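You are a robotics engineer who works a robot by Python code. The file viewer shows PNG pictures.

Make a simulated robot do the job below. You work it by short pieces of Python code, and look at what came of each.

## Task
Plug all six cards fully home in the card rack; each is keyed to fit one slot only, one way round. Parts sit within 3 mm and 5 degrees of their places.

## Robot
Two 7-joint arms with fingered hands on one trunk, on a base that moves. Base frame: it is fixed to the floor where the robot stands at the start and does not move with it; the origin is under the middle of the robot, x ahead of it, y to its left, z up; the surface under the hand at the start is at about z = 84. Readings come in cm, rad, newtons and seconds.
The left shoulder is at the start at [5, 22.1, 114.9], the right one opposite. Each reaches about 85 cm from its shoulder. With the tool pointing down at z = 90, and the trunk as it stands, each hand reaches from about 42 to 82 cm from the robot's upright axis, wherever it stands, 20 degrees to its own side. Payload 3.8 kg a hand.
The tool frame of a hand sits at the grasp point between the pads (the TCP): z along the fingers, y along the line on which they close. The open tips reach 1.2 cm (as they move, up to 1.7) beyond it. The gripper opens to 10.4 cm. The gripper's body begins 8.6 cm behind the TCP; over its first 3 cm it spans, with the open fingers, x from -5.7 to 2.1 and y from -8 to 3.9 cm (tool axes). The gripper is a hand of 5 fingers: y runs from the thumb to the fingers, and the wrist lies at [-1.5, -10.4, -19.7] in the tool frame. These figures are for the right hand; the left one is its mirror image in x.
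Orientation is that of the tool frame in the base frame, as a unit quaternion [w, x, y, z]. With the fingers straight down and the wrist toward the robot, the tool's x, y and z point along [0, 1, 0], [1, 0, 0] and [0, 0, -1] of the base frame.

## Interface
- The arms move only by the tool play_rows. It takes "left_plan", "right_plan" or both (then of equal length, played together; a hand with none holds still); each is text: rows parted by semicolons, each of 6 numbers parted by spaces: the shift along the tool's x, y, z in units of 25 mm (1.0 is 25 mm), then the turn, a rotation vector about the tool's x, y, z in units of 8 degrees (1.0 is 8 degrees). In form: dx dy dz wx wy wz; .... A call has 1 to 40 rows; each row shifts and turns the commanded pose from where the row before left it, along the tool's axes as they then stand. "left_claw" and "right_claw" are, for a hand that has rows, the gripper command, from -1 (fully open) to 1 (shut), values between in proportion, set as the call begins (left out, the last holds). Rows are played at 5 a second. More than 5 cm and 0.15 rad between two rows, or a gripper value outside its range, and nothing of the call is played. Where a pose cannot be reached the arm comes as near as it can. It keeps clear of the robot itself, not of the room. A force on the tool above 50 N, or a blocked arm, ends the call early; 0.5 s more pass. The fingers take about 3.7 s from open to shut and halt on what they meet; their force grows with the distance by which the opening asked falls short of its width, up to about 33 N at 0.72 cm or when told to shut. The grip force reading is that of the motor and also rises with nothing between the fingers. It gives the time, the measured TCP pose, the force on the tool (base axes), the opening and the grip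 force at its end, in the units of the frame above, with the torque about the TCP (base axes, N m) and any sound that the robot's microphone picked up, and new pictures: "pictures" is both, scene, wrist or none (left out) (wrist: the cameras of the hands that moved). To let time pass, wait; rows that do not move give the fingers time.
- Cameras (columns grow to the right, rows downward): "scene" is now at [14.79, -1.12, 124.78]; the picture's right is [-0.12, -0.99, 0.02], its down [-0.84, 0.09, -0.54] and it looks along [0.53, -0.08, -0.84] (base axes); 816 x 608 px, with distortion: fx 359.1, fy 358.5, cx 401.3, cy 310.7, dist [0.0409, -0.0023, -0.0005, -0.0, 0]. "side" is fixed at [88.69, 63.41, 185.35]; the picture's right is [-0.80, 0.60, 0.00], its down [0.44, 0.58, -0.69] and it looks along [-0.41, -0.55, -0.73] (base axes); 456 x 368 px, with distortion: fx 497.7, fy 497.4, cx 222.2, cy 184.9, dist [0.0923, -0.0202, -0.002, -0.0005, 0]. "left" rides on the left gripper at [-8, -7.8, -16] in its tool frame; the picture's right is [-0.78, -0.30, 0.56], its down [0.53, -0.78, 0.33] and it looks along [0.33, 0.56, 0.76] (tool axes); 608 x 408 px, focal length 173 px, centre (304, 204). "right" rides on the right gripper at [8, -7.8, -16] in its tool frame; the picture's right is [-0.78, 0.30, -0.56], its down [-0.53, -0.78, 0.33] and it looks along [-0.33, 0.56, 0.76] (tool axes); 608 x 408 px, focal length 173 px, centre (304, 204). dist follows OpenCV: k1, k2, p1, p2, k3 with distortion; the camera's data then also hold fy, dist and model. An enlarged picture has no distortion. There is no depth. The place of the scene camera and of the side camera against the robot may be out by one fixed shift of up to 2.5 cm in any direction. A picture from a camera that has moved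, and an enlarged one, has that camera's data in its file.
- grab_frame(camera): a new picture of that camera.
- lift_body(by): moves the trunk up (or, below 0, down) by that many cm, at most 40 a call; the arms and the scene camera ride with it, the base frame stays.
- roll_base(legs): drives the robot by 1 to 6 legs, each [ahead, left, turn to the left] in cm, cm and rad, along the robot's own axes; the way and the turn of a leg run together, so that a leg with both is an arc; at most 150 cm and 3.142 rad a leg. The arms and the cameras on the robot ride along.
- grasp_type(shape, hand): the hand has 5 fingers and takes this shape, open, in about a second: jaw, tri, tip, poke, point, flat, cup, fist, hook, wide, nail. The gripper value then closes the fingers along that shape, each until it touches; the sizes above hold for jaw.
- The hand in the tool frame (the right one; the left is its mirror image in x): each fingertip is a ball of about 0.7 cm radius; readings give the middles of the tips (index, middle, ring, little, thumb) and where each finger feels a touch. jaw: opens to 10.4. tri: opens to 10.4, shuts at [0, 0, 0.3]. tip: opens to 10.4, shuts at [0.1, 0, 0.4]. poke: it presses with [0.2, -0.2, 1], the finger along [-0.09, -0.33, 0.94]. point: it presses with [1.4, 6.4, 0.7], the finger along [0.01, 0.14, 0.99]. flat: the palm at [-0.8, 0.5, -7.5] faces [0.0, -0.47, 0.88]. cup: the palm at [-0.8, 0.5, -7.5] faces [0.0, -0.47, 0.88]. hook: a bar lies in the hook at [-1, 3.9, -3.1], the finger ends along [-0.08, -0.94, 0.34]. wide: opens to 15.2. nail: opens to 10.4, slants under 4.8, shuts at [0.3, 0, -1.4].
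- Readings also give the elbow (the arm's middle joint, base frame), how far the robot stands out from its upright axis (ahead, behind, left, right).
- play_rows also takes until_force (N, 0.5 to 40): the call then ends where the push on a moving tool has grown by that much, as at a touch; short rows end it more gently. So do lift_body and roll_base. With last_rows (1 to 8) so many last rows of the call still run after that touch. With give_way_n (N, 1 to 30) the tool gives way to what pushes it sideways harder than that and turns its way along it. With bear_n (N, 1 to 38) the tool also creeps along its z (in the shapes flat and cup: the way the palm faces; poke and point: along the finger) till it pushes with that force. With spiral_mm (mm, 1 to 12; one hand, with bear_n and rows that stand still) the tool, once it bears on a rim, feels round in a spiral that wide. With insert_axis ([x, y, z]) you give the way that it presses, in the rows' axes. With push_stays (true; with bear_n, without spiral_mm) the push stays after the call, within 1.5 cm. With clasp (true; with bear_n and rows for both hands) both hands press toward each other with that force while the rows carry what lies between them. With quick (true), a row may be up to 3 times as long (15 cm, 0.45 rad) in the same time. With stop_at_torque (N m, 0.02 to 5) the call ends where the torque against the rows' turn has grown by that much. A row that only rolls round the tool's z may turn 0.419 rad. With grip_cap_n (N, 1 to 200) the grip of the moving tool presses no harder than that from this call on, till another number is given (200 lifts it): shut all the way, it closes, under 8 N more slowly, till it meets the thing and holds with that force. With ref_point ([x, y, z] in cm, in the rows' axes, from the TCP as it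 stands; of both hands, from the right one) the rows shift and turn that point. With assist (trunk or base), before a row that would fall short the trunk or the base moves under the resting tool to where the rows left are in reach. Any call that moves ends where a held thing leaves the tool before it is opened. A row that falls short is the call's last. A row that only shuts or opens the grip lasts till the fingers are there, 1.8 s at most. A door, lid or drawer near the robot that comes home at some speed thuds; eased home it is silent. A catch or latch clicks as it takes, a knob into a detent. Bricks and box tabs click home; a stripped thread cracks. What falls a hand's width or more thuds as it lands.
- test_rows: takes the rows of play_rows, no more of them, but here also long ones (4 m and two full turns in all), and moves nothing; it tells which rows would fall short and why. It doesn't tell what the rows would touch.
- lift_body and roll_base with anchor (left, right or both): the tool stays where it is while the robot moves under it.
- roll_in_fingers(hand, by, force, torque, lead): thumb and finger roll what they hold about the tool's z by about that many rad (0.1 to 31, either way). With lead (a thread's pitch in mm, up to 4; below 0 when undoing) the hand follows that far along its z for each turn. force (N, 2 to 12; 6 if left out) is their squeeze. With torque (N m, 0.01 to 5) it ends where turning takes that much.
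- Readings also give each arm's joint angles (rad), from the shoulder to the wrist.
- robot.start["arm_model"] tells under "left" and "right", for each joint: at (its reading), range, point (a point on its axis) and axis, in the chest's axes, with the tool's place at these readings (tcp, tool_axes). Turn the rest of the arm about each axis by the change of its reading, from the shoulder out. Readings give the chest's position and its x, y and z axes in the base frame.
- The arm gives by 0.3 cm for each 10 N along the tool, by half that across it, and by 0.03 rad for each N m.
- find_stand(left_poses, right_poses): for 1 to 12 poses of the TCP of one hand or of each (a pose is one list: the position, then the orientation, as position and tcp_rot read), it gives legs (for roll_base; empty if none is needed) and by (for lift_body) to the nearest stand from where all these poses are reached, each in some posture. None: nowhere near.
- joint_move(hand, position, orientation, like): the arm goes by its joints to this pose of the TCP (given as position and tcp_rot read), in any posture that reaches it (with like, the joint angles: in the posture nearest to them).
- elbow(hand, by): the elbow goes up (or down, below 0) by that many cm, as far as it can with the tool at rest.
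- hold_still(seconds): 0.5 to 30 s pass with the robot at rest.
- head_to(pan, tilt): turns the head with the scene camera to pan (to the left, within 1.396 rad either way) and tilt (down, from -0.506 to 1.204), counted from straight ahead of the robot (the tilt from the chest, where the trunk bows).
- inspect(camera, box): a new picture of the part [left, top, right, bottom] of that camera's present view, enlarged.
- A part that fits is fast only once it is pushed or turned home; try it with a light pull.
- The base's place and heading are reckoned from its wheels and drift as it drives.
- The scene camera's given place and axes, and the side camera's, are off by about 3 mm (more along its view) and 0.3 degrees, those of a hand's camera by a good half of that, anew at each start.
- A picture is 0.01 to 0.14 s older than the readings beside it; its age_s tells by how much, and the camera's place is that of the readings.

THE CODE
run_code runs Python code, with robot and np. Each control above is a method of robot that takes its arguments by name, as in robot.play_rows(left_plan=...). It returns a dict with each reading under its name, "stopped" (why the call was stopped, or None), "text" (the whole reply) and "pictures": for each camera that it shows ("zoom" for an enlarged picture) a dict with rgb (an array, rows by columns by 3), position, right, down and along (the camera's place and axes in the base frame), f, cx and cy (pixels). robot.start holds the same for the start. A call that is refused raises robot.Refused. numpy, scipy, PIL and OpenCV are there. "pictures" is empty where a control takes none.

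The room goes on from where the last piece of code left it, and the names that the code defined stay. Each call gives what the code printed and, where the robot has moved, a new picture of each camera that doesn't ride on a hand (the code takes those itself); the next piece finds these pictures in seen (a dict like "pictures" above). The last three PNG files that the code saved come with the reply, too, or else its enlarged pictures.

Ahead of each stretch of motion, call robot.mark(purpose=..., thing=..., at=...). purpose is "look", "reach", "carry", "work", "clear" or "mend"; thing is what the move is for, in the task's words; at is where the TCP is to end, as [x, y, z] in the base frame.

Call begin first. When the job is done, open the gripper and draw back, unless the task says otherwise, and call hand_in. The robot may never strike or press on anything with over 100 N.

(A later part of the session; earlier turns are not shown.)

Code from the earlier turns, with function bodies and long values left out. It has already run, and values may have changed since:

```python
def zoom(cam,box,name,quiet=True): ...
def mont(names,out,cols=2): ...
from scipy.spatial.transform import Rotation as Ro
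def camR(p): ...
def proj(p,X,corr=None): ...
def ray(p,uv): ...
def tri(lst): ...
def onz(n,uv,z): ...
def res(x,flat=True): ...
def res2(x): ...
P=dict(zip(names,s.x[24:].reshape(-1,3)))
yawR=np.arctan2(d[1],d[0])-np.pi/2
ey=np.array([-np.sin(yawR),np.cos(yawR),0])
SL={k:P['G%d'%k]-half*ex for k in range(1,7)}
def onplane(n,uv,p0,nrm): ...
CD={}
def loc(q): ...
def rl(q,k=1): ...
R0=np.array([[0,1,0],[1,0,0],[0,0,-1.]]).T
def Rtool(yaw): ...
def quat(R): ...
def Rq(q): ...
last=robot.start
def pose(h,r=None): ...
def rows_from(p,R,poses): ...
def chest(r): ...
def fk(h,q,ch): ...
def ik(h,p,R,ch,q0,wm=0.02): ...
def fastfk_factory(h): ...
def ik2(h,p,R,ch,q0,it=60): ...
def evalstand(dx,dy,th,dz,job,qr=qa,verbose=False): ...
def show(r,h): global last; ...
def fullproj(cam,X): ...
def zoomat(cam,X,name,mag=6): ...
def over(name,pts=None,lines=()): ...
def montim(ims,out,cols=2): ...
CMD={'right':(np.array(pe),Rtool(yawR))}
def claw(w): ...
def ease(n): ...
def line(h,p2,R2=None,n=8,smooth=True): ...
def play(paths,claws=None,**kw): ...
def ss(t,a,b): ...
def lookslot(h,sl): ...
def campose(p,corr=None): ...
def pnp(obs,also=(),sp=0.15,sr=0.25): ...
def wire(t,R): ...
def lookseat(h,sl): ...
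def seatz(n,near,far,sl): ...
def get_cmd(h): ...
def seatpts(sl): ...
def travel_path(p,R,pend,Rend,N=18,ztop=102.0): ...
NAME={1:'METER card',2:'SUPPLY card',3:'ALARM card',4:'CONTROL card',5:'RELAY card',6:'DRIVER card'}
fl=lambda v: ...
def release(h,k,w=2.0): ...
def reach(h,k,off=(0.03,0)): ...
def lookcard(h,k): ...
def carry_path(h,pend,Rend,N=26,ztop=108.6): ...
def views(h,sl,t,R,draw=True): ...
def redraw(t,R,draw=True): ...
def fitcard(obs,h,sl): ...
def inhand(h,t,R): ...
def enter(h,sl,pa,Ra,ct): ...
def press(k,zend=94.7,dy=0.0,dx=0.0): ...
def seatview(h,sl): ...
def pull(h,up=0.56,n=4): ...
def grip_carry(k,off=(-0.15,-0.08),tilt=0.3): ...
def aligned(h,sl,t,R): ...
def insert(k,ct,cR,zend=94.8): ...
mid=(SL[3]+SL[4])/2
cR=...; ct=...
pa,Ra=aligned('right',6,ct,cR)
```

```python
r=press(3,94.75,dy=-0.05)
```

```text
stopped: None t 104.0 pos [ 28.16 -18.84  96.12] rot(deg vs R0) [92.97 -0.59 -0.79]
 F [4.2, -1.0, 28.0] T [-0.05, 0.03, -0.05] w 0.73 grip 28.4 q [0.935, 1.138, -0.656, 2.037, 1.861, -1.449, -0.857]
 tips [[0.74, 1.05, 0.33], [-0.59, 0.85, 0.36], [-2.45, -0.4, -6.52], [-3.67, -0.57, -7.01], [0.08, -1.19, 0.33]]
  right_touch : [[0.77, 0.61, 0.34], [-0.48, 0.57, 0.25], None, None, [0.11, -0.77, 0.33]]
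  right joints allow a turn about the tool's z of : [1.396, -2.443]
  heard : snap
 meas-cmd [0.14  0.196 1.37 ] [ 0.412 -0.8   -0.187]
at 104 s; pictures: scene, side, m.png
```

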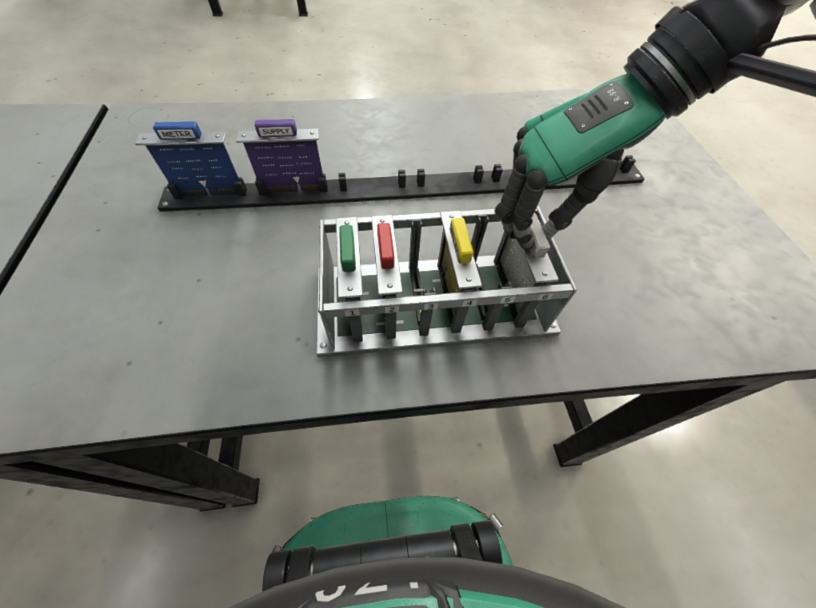

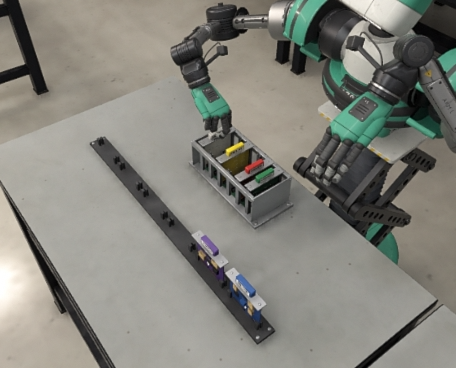

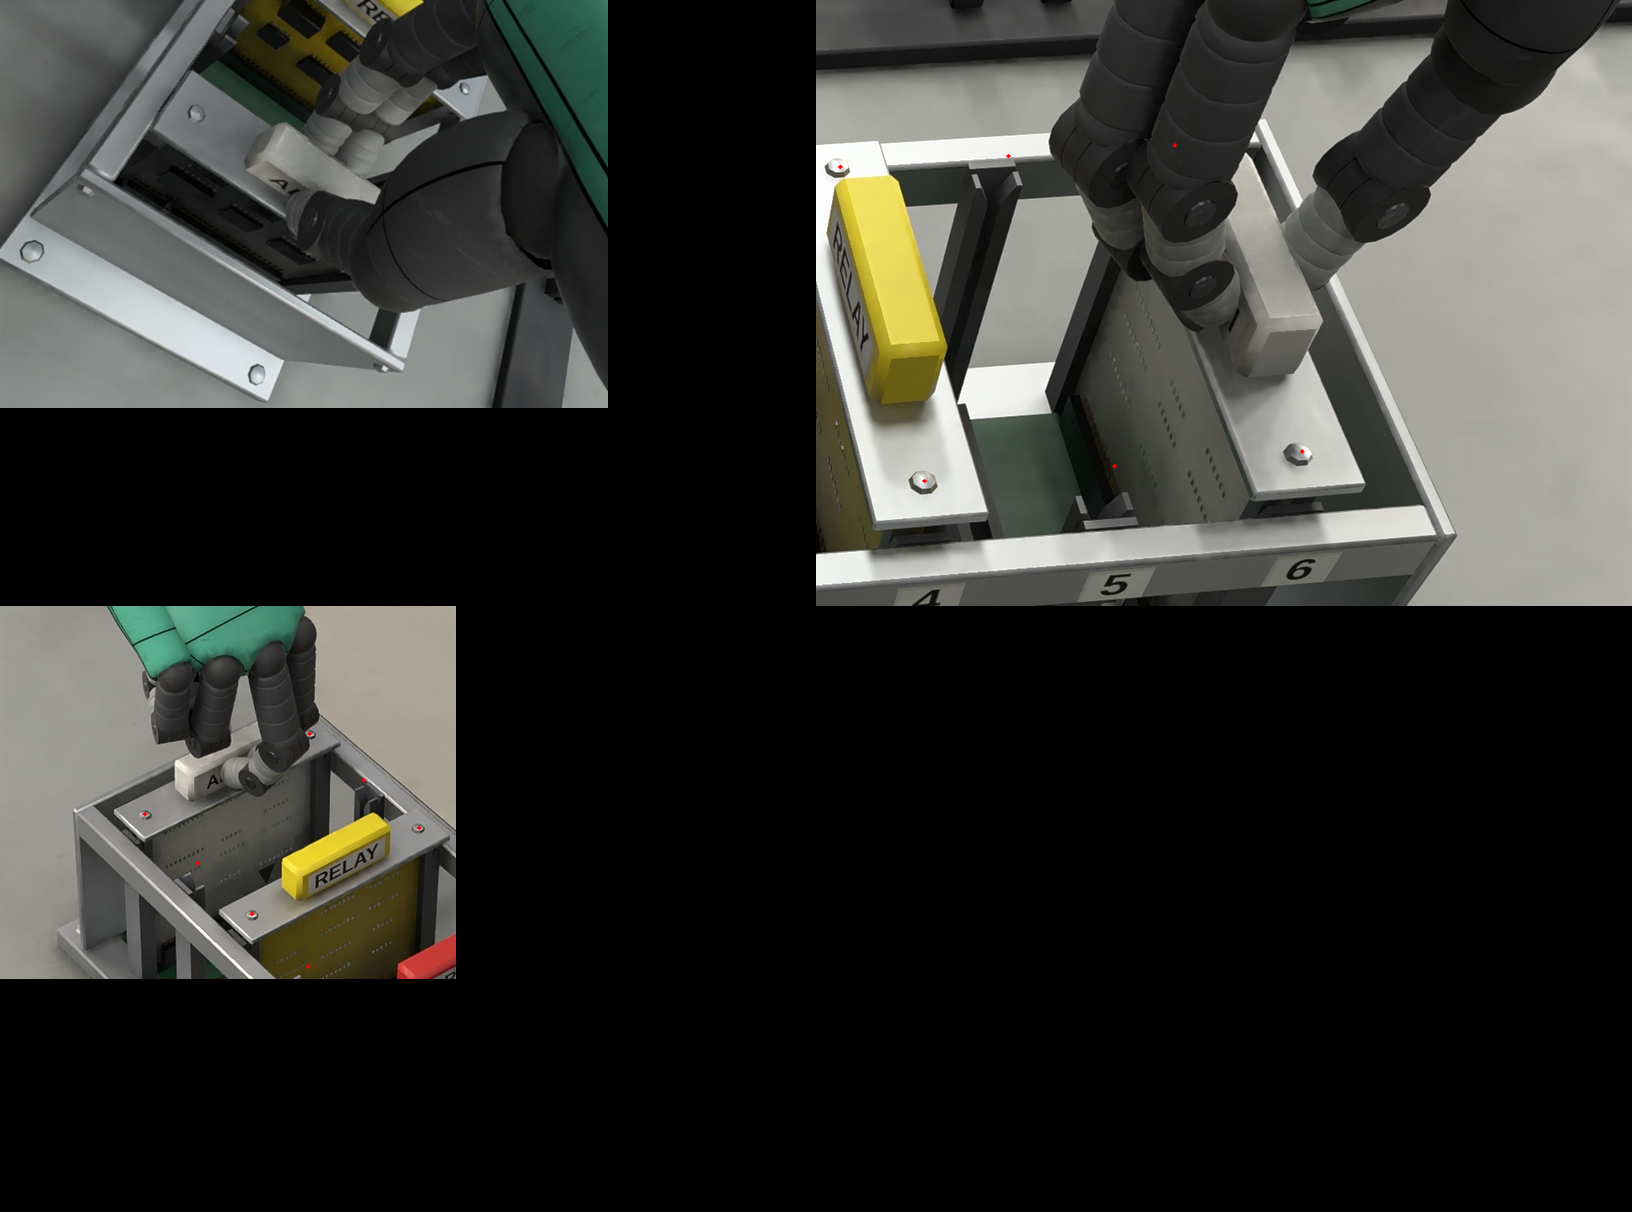

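```python
def get_cmd_full(h):
    key=h+' fingertips at the last pose, as now bent (base frame)'
    def tips(d): return np.array(robot.test_rows(**{h+'_plan':'%f %f %f 0 0 0'%tuple(np.array(d)/2.5)})[key])
    t0=tips(np.zeros(3))
    M=np.array([(tips(40*e)-t0).mean(0)/40 for e in np.eye(3)]).T
    u,s_,vt=np.linalg.svd(M); R=u@vt
    return (t0-np.array(last[h+'_fingertips'])@R.T).mean(0),R
if pull('right',0.52):
    r=release('right',3,2.2)
    if not r['stopped'] and r['right_gripper_width']>1.5:
        c=CD[2][0]+[-0.05,0,0]
        robot.mark(purpose='reach',thing=NAME[2],at=fl([c[0],c[1],95.65]))
        r=robot.grasp_type(shape='tri',hand='left'); show(r,'left')
        CMD['left']=get_cmd_full('left'); print(CMD['left'])
        assert np.linalg.norm(CMD['left'][0]-pose('left')[0])<0.5
        p,R=CMD['left']; w=Ro.from_matrix(R.T@Rtool(yawR)).as_rotvec(); N=16; lp=[]
        for t in np.arange(1,N+1)/N:
            lp.append((np.r_[p[:2]+(c[:2]-p[:2])*ss(t,0,0.75),p[2]+(98.0-p[2])*ss(t,0,1)],R@Ro.from_rotvec(w*ss(t,0,0.75)).as_matrix()))
        p,R=CMD['right']; w=Ro.from_matrix(R.T@Rtool(np.radians(80))).as_rotvec(); rp=[]
        for t in np.arange(1,N+1)/N:
            rp.append((np.r_[p[:2]+(np.array([33,-36])-p[:2])*ss(t,0.05,0.9),p[2]+(108-p[2])*ss(t,0,0.6)],R@Ro.from_rotvec(w*ss(t,0.05,0.9)).as_matrix()))
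        r=play({'left':lp,'right':rp},{'left':claw(3.2),'right':claw(6)})
        lookcard('left',2)
else: seatview('right',6)
```

```text
stopped: None t 105.1 pos [ 28.13 -18.99  96.21] rot(deg vs R0) [93.1   0.43 -1.16]
 F [3.1, 0.1, -9.5] T [0.04, -0.04, -0.05] w 0.64 grip 28.4 q [0.948, 1.134, -0.653, 2.037, 1.866, -1.47, -0.838]
 tips [[0.74, 1.1, 0.3], [-0.58, 0.96, 0.25], [-2.45, -0.4, -6.52], [-3.67, -0.57, -7.01], [0.08, -1.19, 0.33]]
  right_touch : [[0.8, 0.72, 0.23], [-0.61, 0.65, 0.27], None, None, [0.17, -0.79, 0.32]]
  right joints allow a turn about the tool's z of : [1.396, -2.443]
 meas-cmd [ 0.11   0.046 -0.43 ] [ 0.04   0.222 -0.083]
PULL ok 0.0899999999999892
stopped: None t 106.9 pos [ 27.92 -19.06  99.6 ] rot(deg vs R0) [93.21  0.09 -1.03]
 F [-0.7, 1.0, 0.2] T [0.02, -0.02, -0.01] w 2.23 grip 0.1 q [1.012, 1.114, -0.625, 2.028, 1.902, -1.536, -0.792]
 tips [[0.84, 1.77, 0.39], [-0.9, 1.84, 0.38], [-2.54, -0.73, -5.58], [-3.76, -0.95, -6.13], [0.06, -1.94, 0.27]]
  right joints allow a turn about the tool's z of : [3.665, -2.443]
 meas-cmd [-0.1   -0.024  0.1  ] [ 0.164 -0.117  0.035]
stopped: None t 107.8 pos [ 30.84  22.59 118.77] rot(deg vs R0) [0.16 0.08 0.08]
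 F [-0.1, -0.6, -0.7] T [-0.02, 0.01, 0.0] w 10.22 grip 0.0 q [1.583, 0.965, -0.606, 2.098, 1.333, -2.011, 0.873]
 tips [[-0.84, 5.79, 0.23], [0.93, 5.84, 0.41], [2.44, -0.67, -5.31], [3.54, -0.91, -5.67], [0.02, -5.89, 0.27]]
(array([ 30.808,  22.602, 118.806]), array([[ 0.,  1.,  0.],
       [ 1.,  0.,  0.],
       [ 0.,  0., -1.]]))
stopped: None t 111.4 pos [51.74  9.67 97.93] rot(deg vs R0) [-0.49 -0.16 -0.  ]
 F [-1.6, -0.2, 0.7] T [0.01, -0.01, 0.03] w 2.98 grip 0.1 q [1.475, 0.524, -1.168, 1.496, 0.845, -1.41, 0.864]
 tips [[-0.8, 2.27, 0.43], [0.88, 2.28, 0.4], [2.57, -0.76, -5.42], [3.56, -0.77, -6.28], [0.05, -2.41, 0.25]]
  left joints allow a turn about the tool's z of : [1.745, -1.571]
  right joints allow a turn about the tool's z of : [2.269, -0.524]
 meas-cmd [-0.028 -0.082 -0.07 ] [-0.001 -0.162  0.084]
stopped: None t 111.4 pos [ 32.74 -35.99 108.02] rot(deg vs R0) [80.24  0.   -0.  ]
 F [-0.3, 0.0, -1.0] T [0.02, 0.01, 0.01] w 5.92 grip 0.0 q [1.182, 1.227, -0.522, 1.567, 1.984, -1.798, -0.967]
 tips [[0.86, 3.71, 0.42], [-0.91, 3.68, 0.38], [-2.63, -0.7, -5.57], [-3.76, -0.95, -6.13], [0.03, -3.86, 0.28]]
  left joints allow a turn about the tool's z of : [1.745, -1.571]
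  right joints allow a turn about the tool's z of : [2.269, -0.524]
 meas-cmd [-0.26  0.01  0.02] [ 0.    -0.     0.244]
at 111 s; pictures: scene, side, m.png
```

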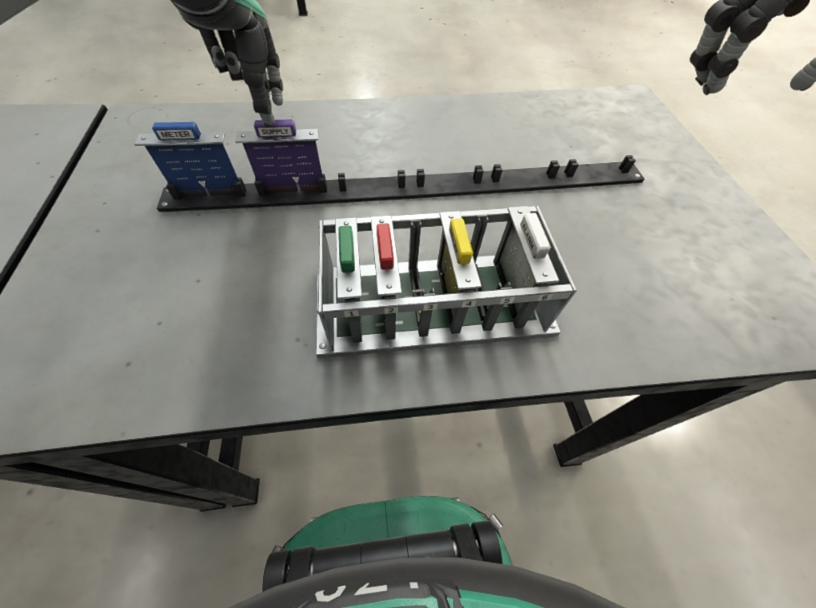

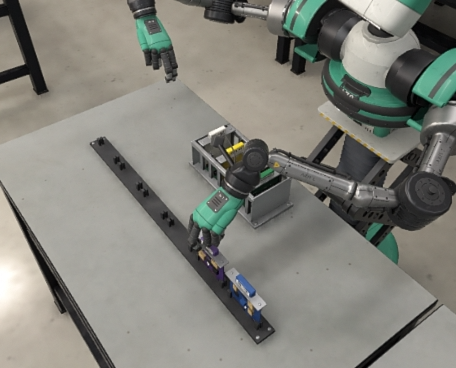

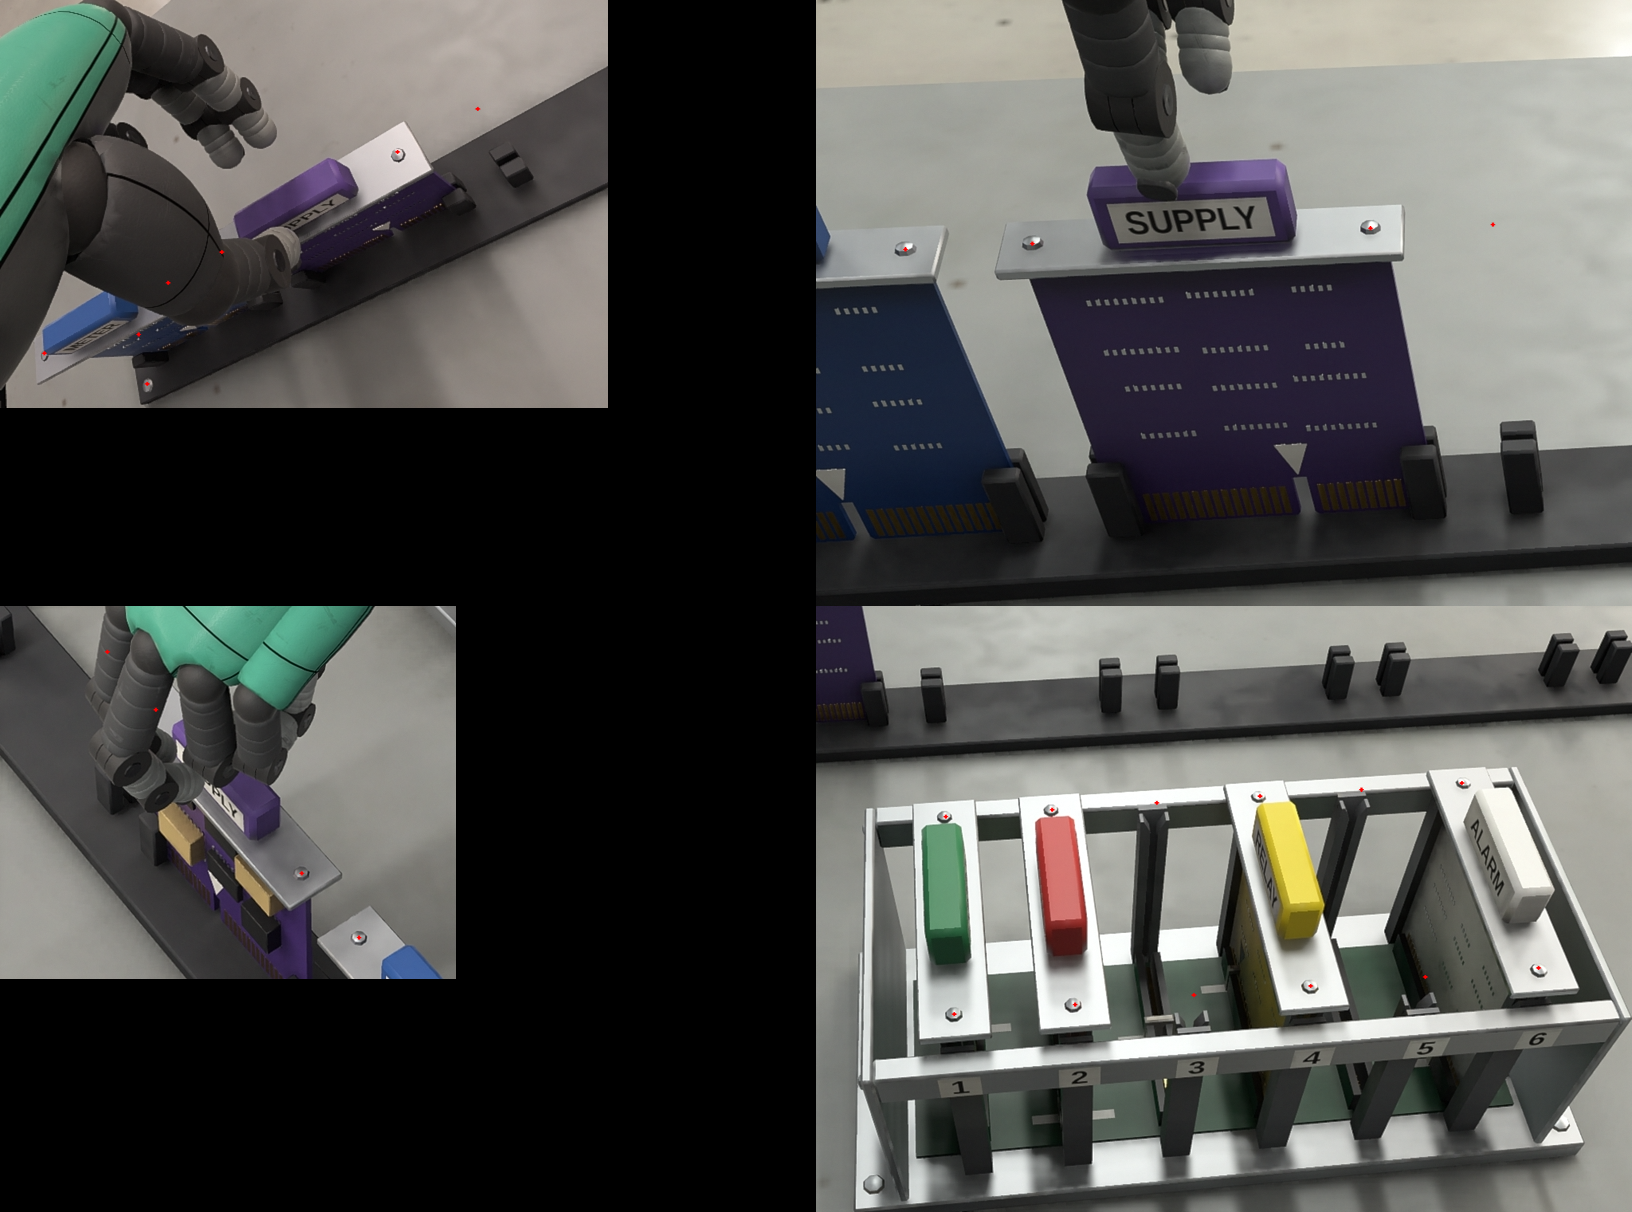

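```python
p,R=CMD['left']; Rb=Rtool(yawR-np.pi/2)
ps=[([p[0],p[1],95.65],R),([p[0],p[1],106],R),([40,-3,108.6],Rtool(-np.pi/4)),([*SL[5][:2],108.6],Rb),([*SL[5][:2],102],Rb),([*SL[5][:2],94.7],Rb)]
tx=robot.test_rows(left_plan=rows_from(p,R,ps))['text']; print(tx)
if tx.startswith('every'):
    r=play({'left':line('left',[p[0],p[1]+0.04,95.68],n=4)})
    if not r['stopped'] and grip_carry(2,off=(-0.1,0.05),tilt=0.0): views('left',5,None,None,False)
```

```text
every row is in reach
left fingertips at the last pose, as now bent (base frame): [[27.6, -17.2, 94.3], [29.3, -17.2, 94.3], [30.9, -14.3, 100.2], [32.0, -14.2, 100.9], [28.4, -12.5, 94.4]]
stopped: None t 113.3 pos [51.59  9.91 95.67] rot(deg vs R0) [-0.49 -0.16 -0.  ]
 F [0.8, 0.2, -0.8] T [-0.01, -0.03, 0.02] w 2.98 grip 0.1 q [1.435, 0.534, -1.178, 1.508, 0.815, -1.379, 0.88]
 tips [[-0.8, 2.27, 0.43], [0.88, 2.28, 0.4], [2.57, -0.76, -5.42], [3.56, -0.77, -6.28], [0.05, -2.41, 0.25]]
  left joints allow a turn about the tool's z of : [1.745, -1.571]
 meas-cmd [-0.178  0.118 -0.01 ] [-0.001 -0.162  0.084]
stopped: None t 115.1 pos [51.61  9.9  95.65] rot(deg vs R0) [-0.49 -0.16 -0.  ]
 F [-0.1, 0.1, -0.2] T [-0.02, -0.03, -0.02] w 0.96 grip 12.0 q [1.435, 0.534, -1.178, 1.506, 0.815, -1.379, 0.878]
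 tips [[-0.71, 1.1, 0.42], [0.98, 1.14, 0.36], [2.48, -0.78, -6.15], [3.55, -0.75, -6.6], [0.01, -1.35, 0.34]]
  left_mean force : [0.1, 0.1, 0.12]
  left_touch : [[-0.84, 0.68, 0.41], [0.92, 0.75, 0.42], None, None, [-0.05, -0.67, 0.37]]
  right_mean force : [-0.07, 0.08, 0.09]
  left joints allow a turn about the tool's z of : [1.745, -1.571]
 meas-cmd [-0.158  0.108 -0.03 ] [-0.001 -0.162  0.084]
stopped: None t 120.8 pos [ 28.31 -14.87 105.76] rot(deg vs R0) [-90.57   0.11   0.12]
 F [-0.5, -1.1, -0.8] T [-0.04, -0.01, 0.0] w 0.89 grip 12.0 q [1.515, 0.145, -1.058, 1.642, 1.499, -1.424, -0.161]
 tips [[-0.9, 1.15, 0.4], [0.98, 1.14, 0.36], [2.41, -0.44, -6.47], [3.74, -0.62, -7.02], [0.09, -1.25, 0.31]]
  left_touch : [[-0.93, 0.64, 0.49], [0.96, 0.65, 0.43], None, None, [0.13, -0.8, 0.27]]
  left joints allow a turn about the tool's z of : [1.571, -2.793]
 meas-cmd [-0.042 -0.024  0.06 ] [ 0.115  0.114 -0.002]
at 121 s; pictures: scene, side, m.png, m2.png
```

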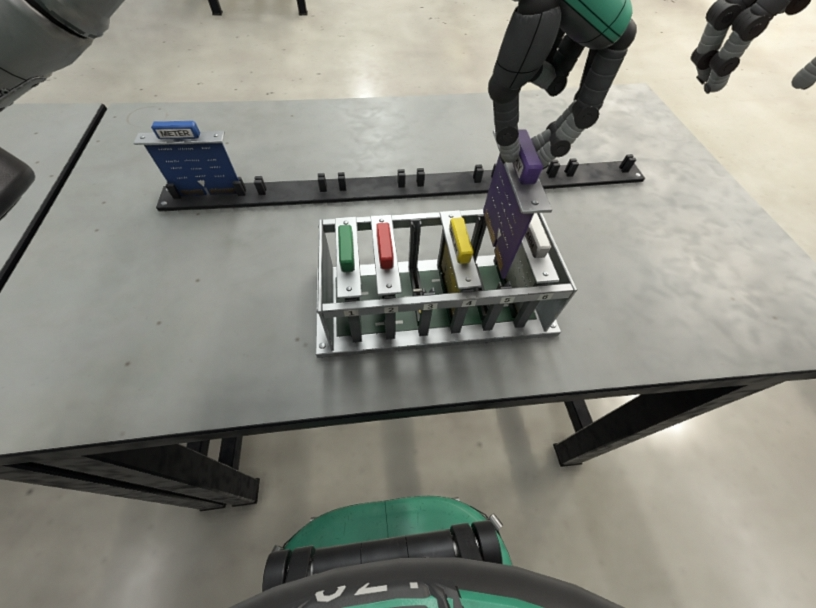

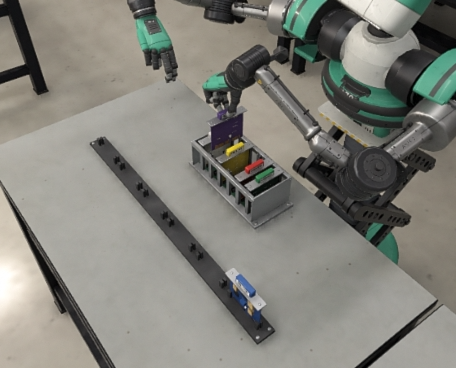

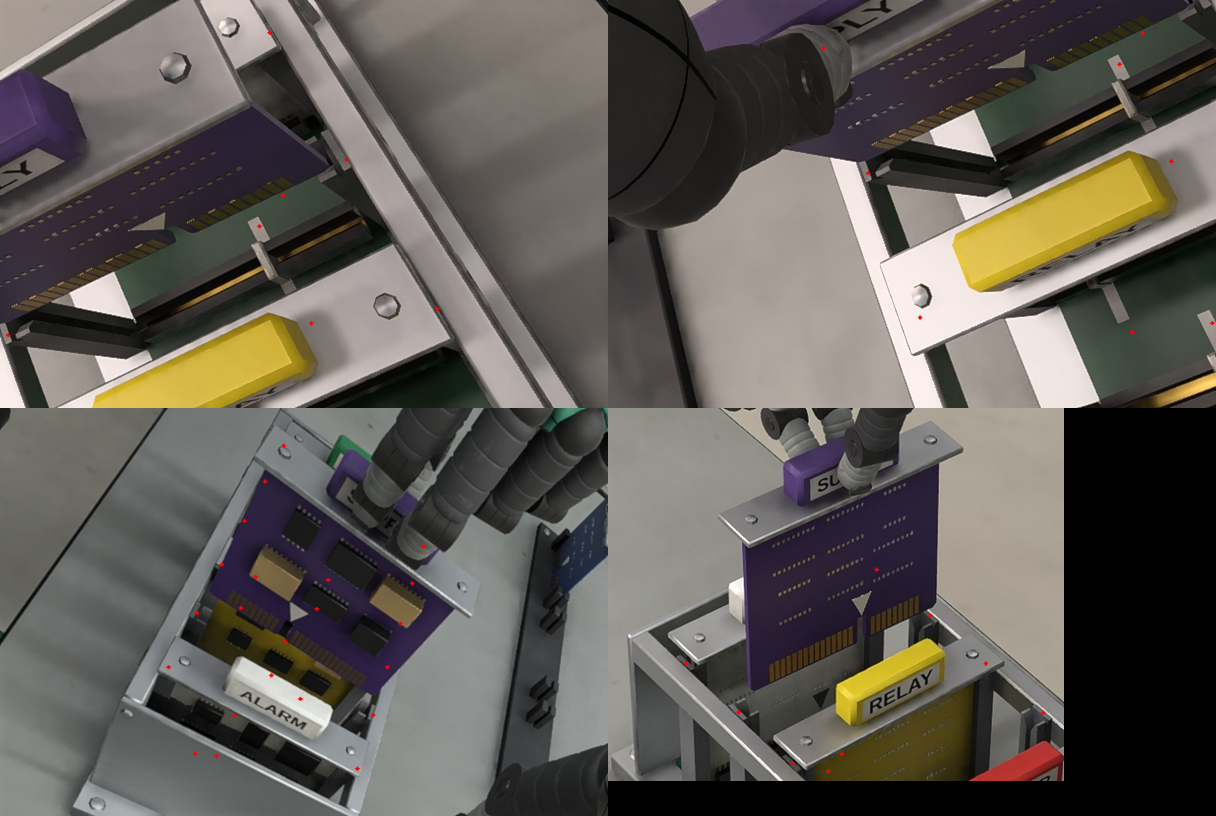

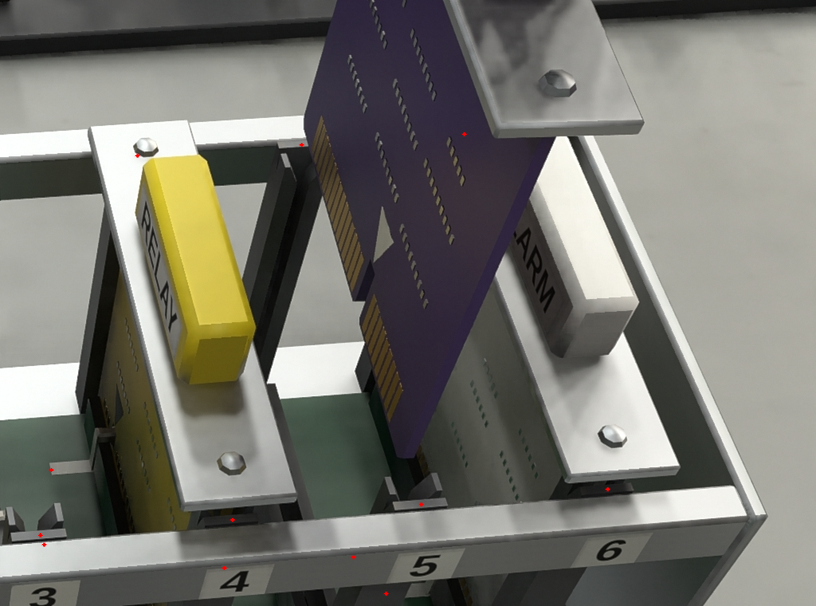

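```python
pnp({'A':{'Sn4':(386,305),'Sn6':(228,27),'M5r':(255,219),'N5':(338,150)},'B':{'Sf4':(313,296),'M4l':(516,320),'M5r':(507,57),'M3r':(597,316)}})
pnp({'C':{'Sn6':(185,253),'Sf6':(350,342),'RS4':(97,395)}})
ct,cR=fitcard({'A':{'sn':(175,67),'nuL':(329,164)},'B':{'fuL':(249,162)},'C':{'sn':(284,44),'sf':(462,178),'fuR':(377,285)},'D':{'sf':(144,111),'sn':(322,32),'fuL':(146,279),'nuL':(326,193)},'E':{'sn':(558,82),'nu0':(405,458),'fuL':(305,118)}},'left',5)
pa,Ra=aligned('left',5,ct,cR); print(pa,np.degrees(Ro.from_matrix(Ra@R0.T).as_euler('zyx')))
inhand('left',ct,cR)
redraw(ct,cR)
```

```text
pnp left rms 1.45 max 3.37 [ 0.083  0.29  -0.424] [ 0.093 -0.126 -0.106] base shift [-0.107  0.418  0.014]
pnp right rms 0.64 max 0.93 [0.135 0.091 0.039] [-0.067 -0.109  0.026] base shift [ 0.089 -0.093  0.146]
A sn [-0.2  0.2] | A nuL [1.1 1.1] | B fuL [-0.1  0.3] | C sn [-0.2 -0.2] | C sf [-1.   0.6] | C fuR [-1.4 -0.2] | D sf [-0.5  1.2] | D sn [1.3 0.2] | D fuL [-1.   0.2] | D nuL [ 1.9 -0.5] | E sn [0.3 0.2] | E nu0 [ 2.2 -1.7] | E fuL [-0.3 -2.2] | 
card top [ -0.105   0.268 104.368] rot [ 0.929  0.439 -2.096]
bottom near [-5.171  0.605 94.99 ] far [ 4.822  0.24  94.91 ]
[ 28.427 -15.108 105.739] [-88.479  -0.376  -0.859]
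in hand: top [ 0.04  -0.24   1.392] rot [ 0.817 -0.322  2.093]
at 121 s; pictures: m.png, m2.png
```

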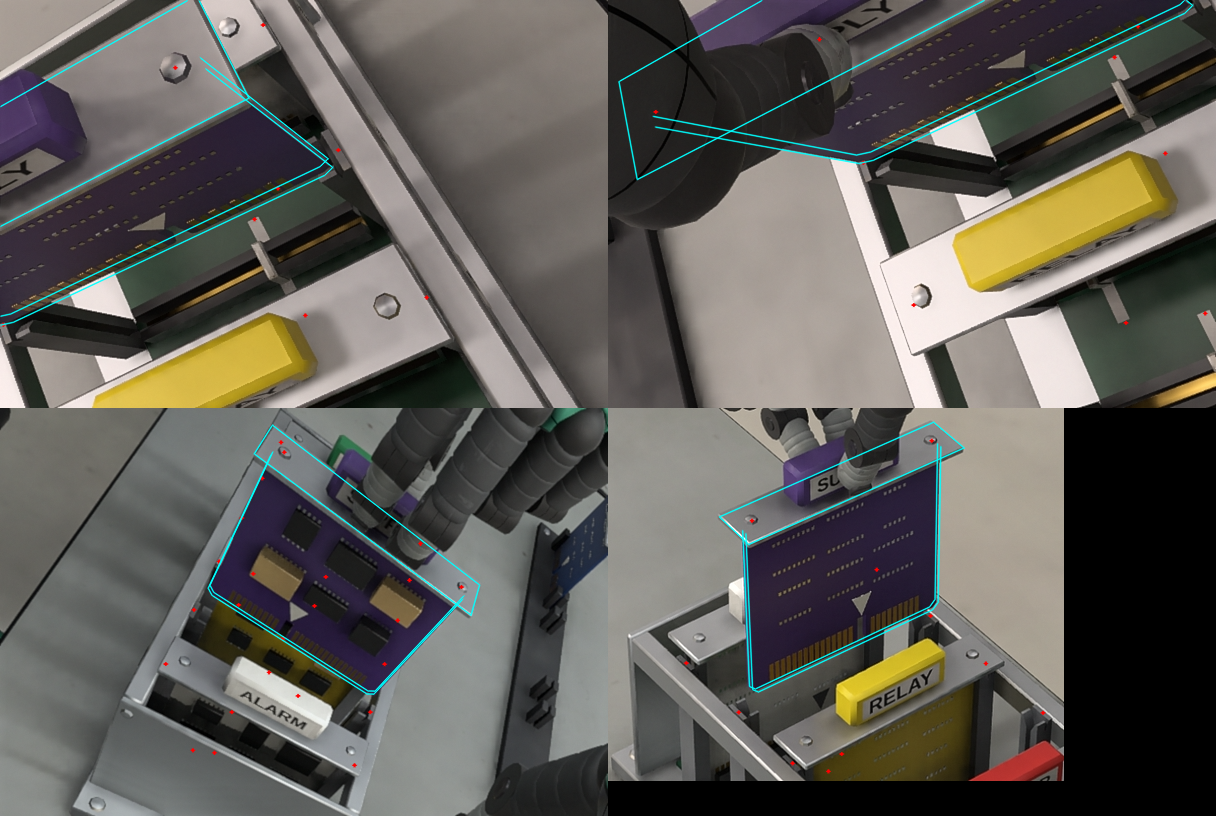

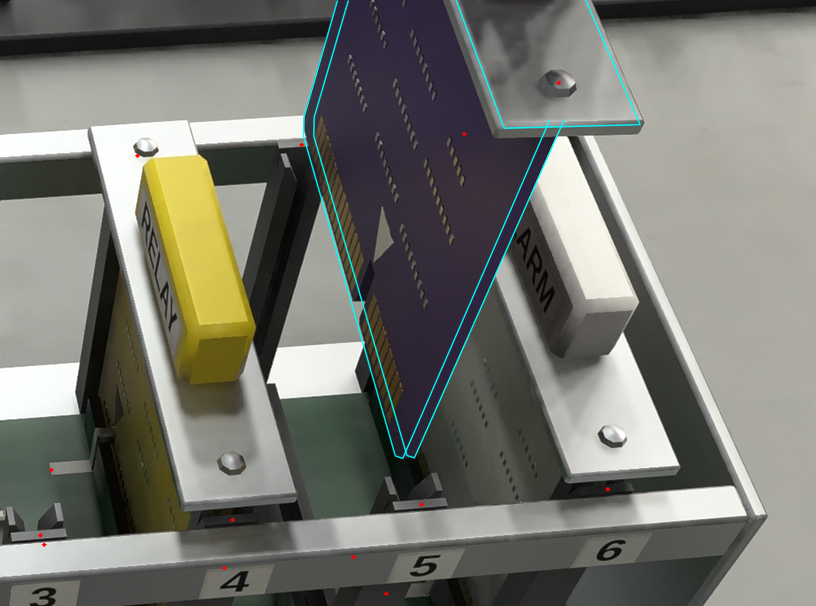

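```python
r=enter('left',5,pa,Ra,ct); print(r['left_elbow'])
```

```text
stopped: None t 123.5 pos [ 28.4  -15.13 102.02] rot(deg vs R0) [-88.51  -0.24  -0.68]
 F [-0.5, -0.6, -2.0] T [0.0, -0.01, 0.0] w 0.89 grip 12.1 q [1.443, 0.178, -1.1, 1.695, 1.424, -1.358, -0.134]
 tips [[-0.9, 1.15, 0.4], [0.98, 1.14, 0.36], [2.41, -0.44, -6.47], [3.74, -0.62, -7.02], [-0.02, -1.26, 0.38]]
  left_touch : [[-0.86, 0.58, 0.36], [0.96, 0.58, 0.38], None, None, [-0.02, -0.81, 0.35]]
  left joints allow a turn about the tool's z of : [1.745, -2.793]
 meas-cmd [-0.027 -0.022 -0.051] [ 0.174  0.137 -0.035]
[21.77, 24.88, 108.45]
at 123 s; pictures: scene, side, m.png
```

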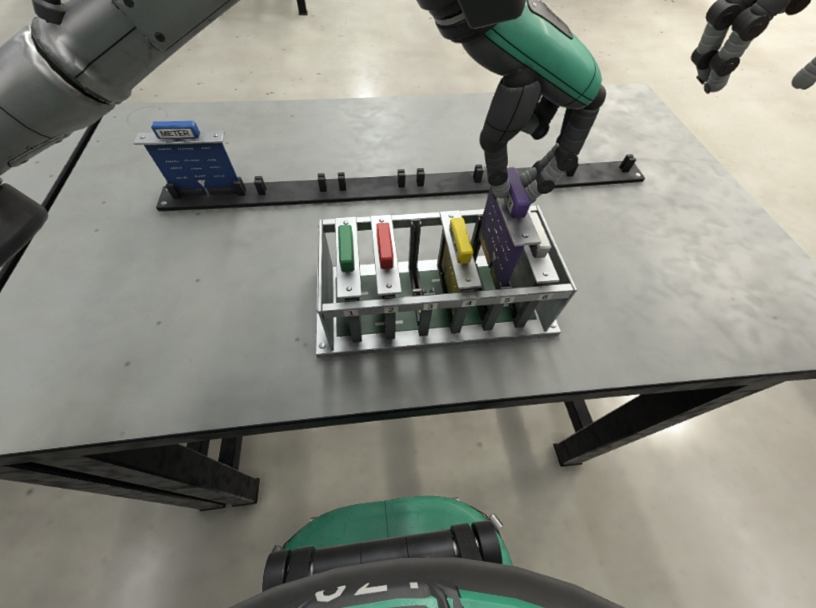

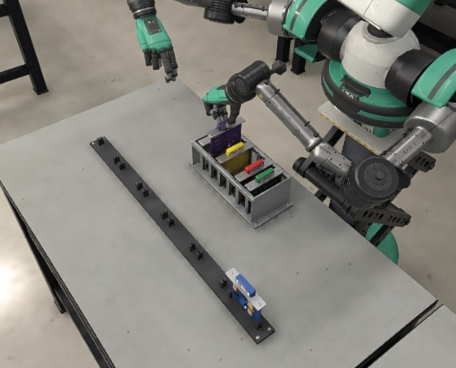

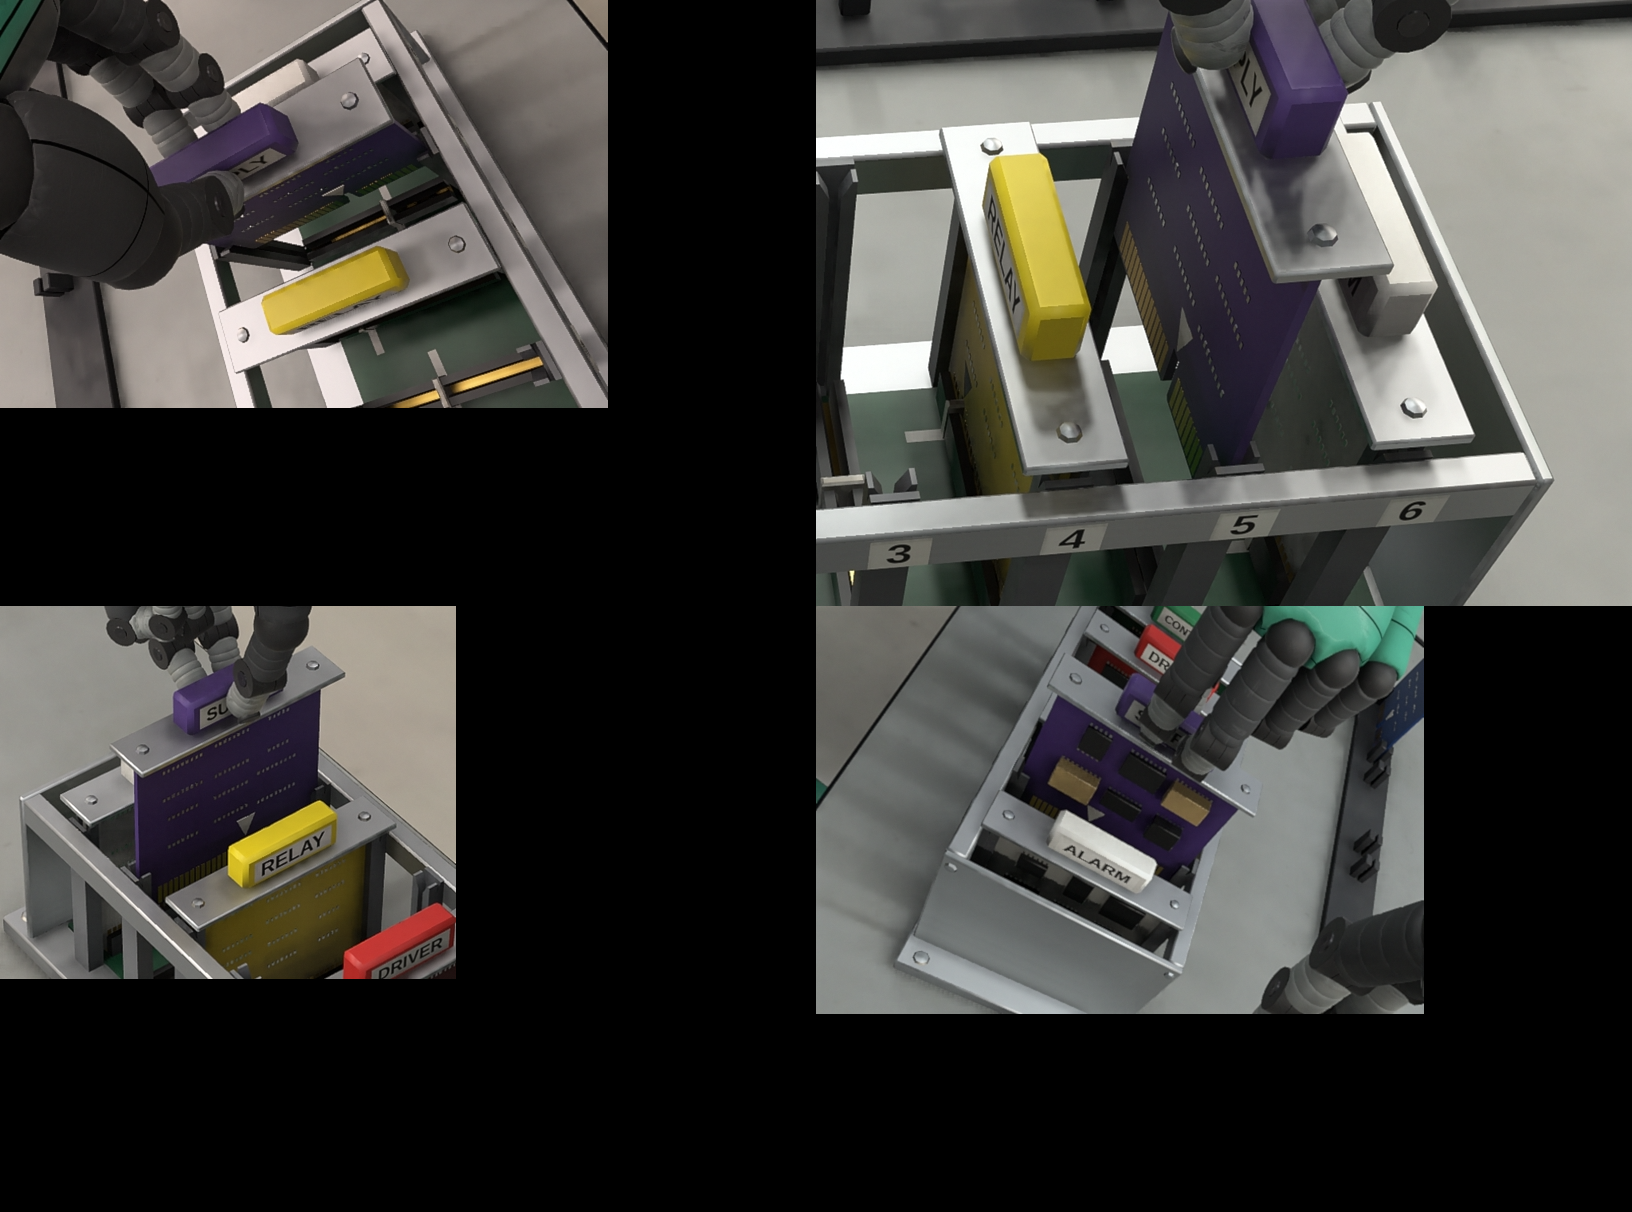

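```python
r=press(2,94.8); print(r['left_elbow'])
```

```text
stopped: None t 127.3 pos [ 28.42 -15.09  96.04] rot(deg vs R0) [-88.52  -0.82  -1.48]
 F [2.6, 2.4, 22.3] T [0.01, -0.04, 0.0] w 0.64 grip 27.6 q [1.339, 0.22, -1.18, 1.719, 1.342, -1.246, -0.176]
 tips [[-0.8, 1.01, 0.4], [0.64, 0.96, 0.41], [2.41, -0.44, -6.47], [3.74, -0.62, -7.02], [-0.02, -1.13, 0.35]]
  left_touch : [[-0.81, 0.62, 0.39], [0.76, 0.6, 0.28], None, None, [-0.01, -0.71, 0.36]]
  left joints allow a turn about the tool's z of : [1.745, -2.793]
  heard : snap
 meas-cmd [-0.007  0.018  1.24 ] [-0.62  -0.446 -0.033]
[20.42, 25.71, 105.53]
at 127 s; pictures: scene, side, m.png
```

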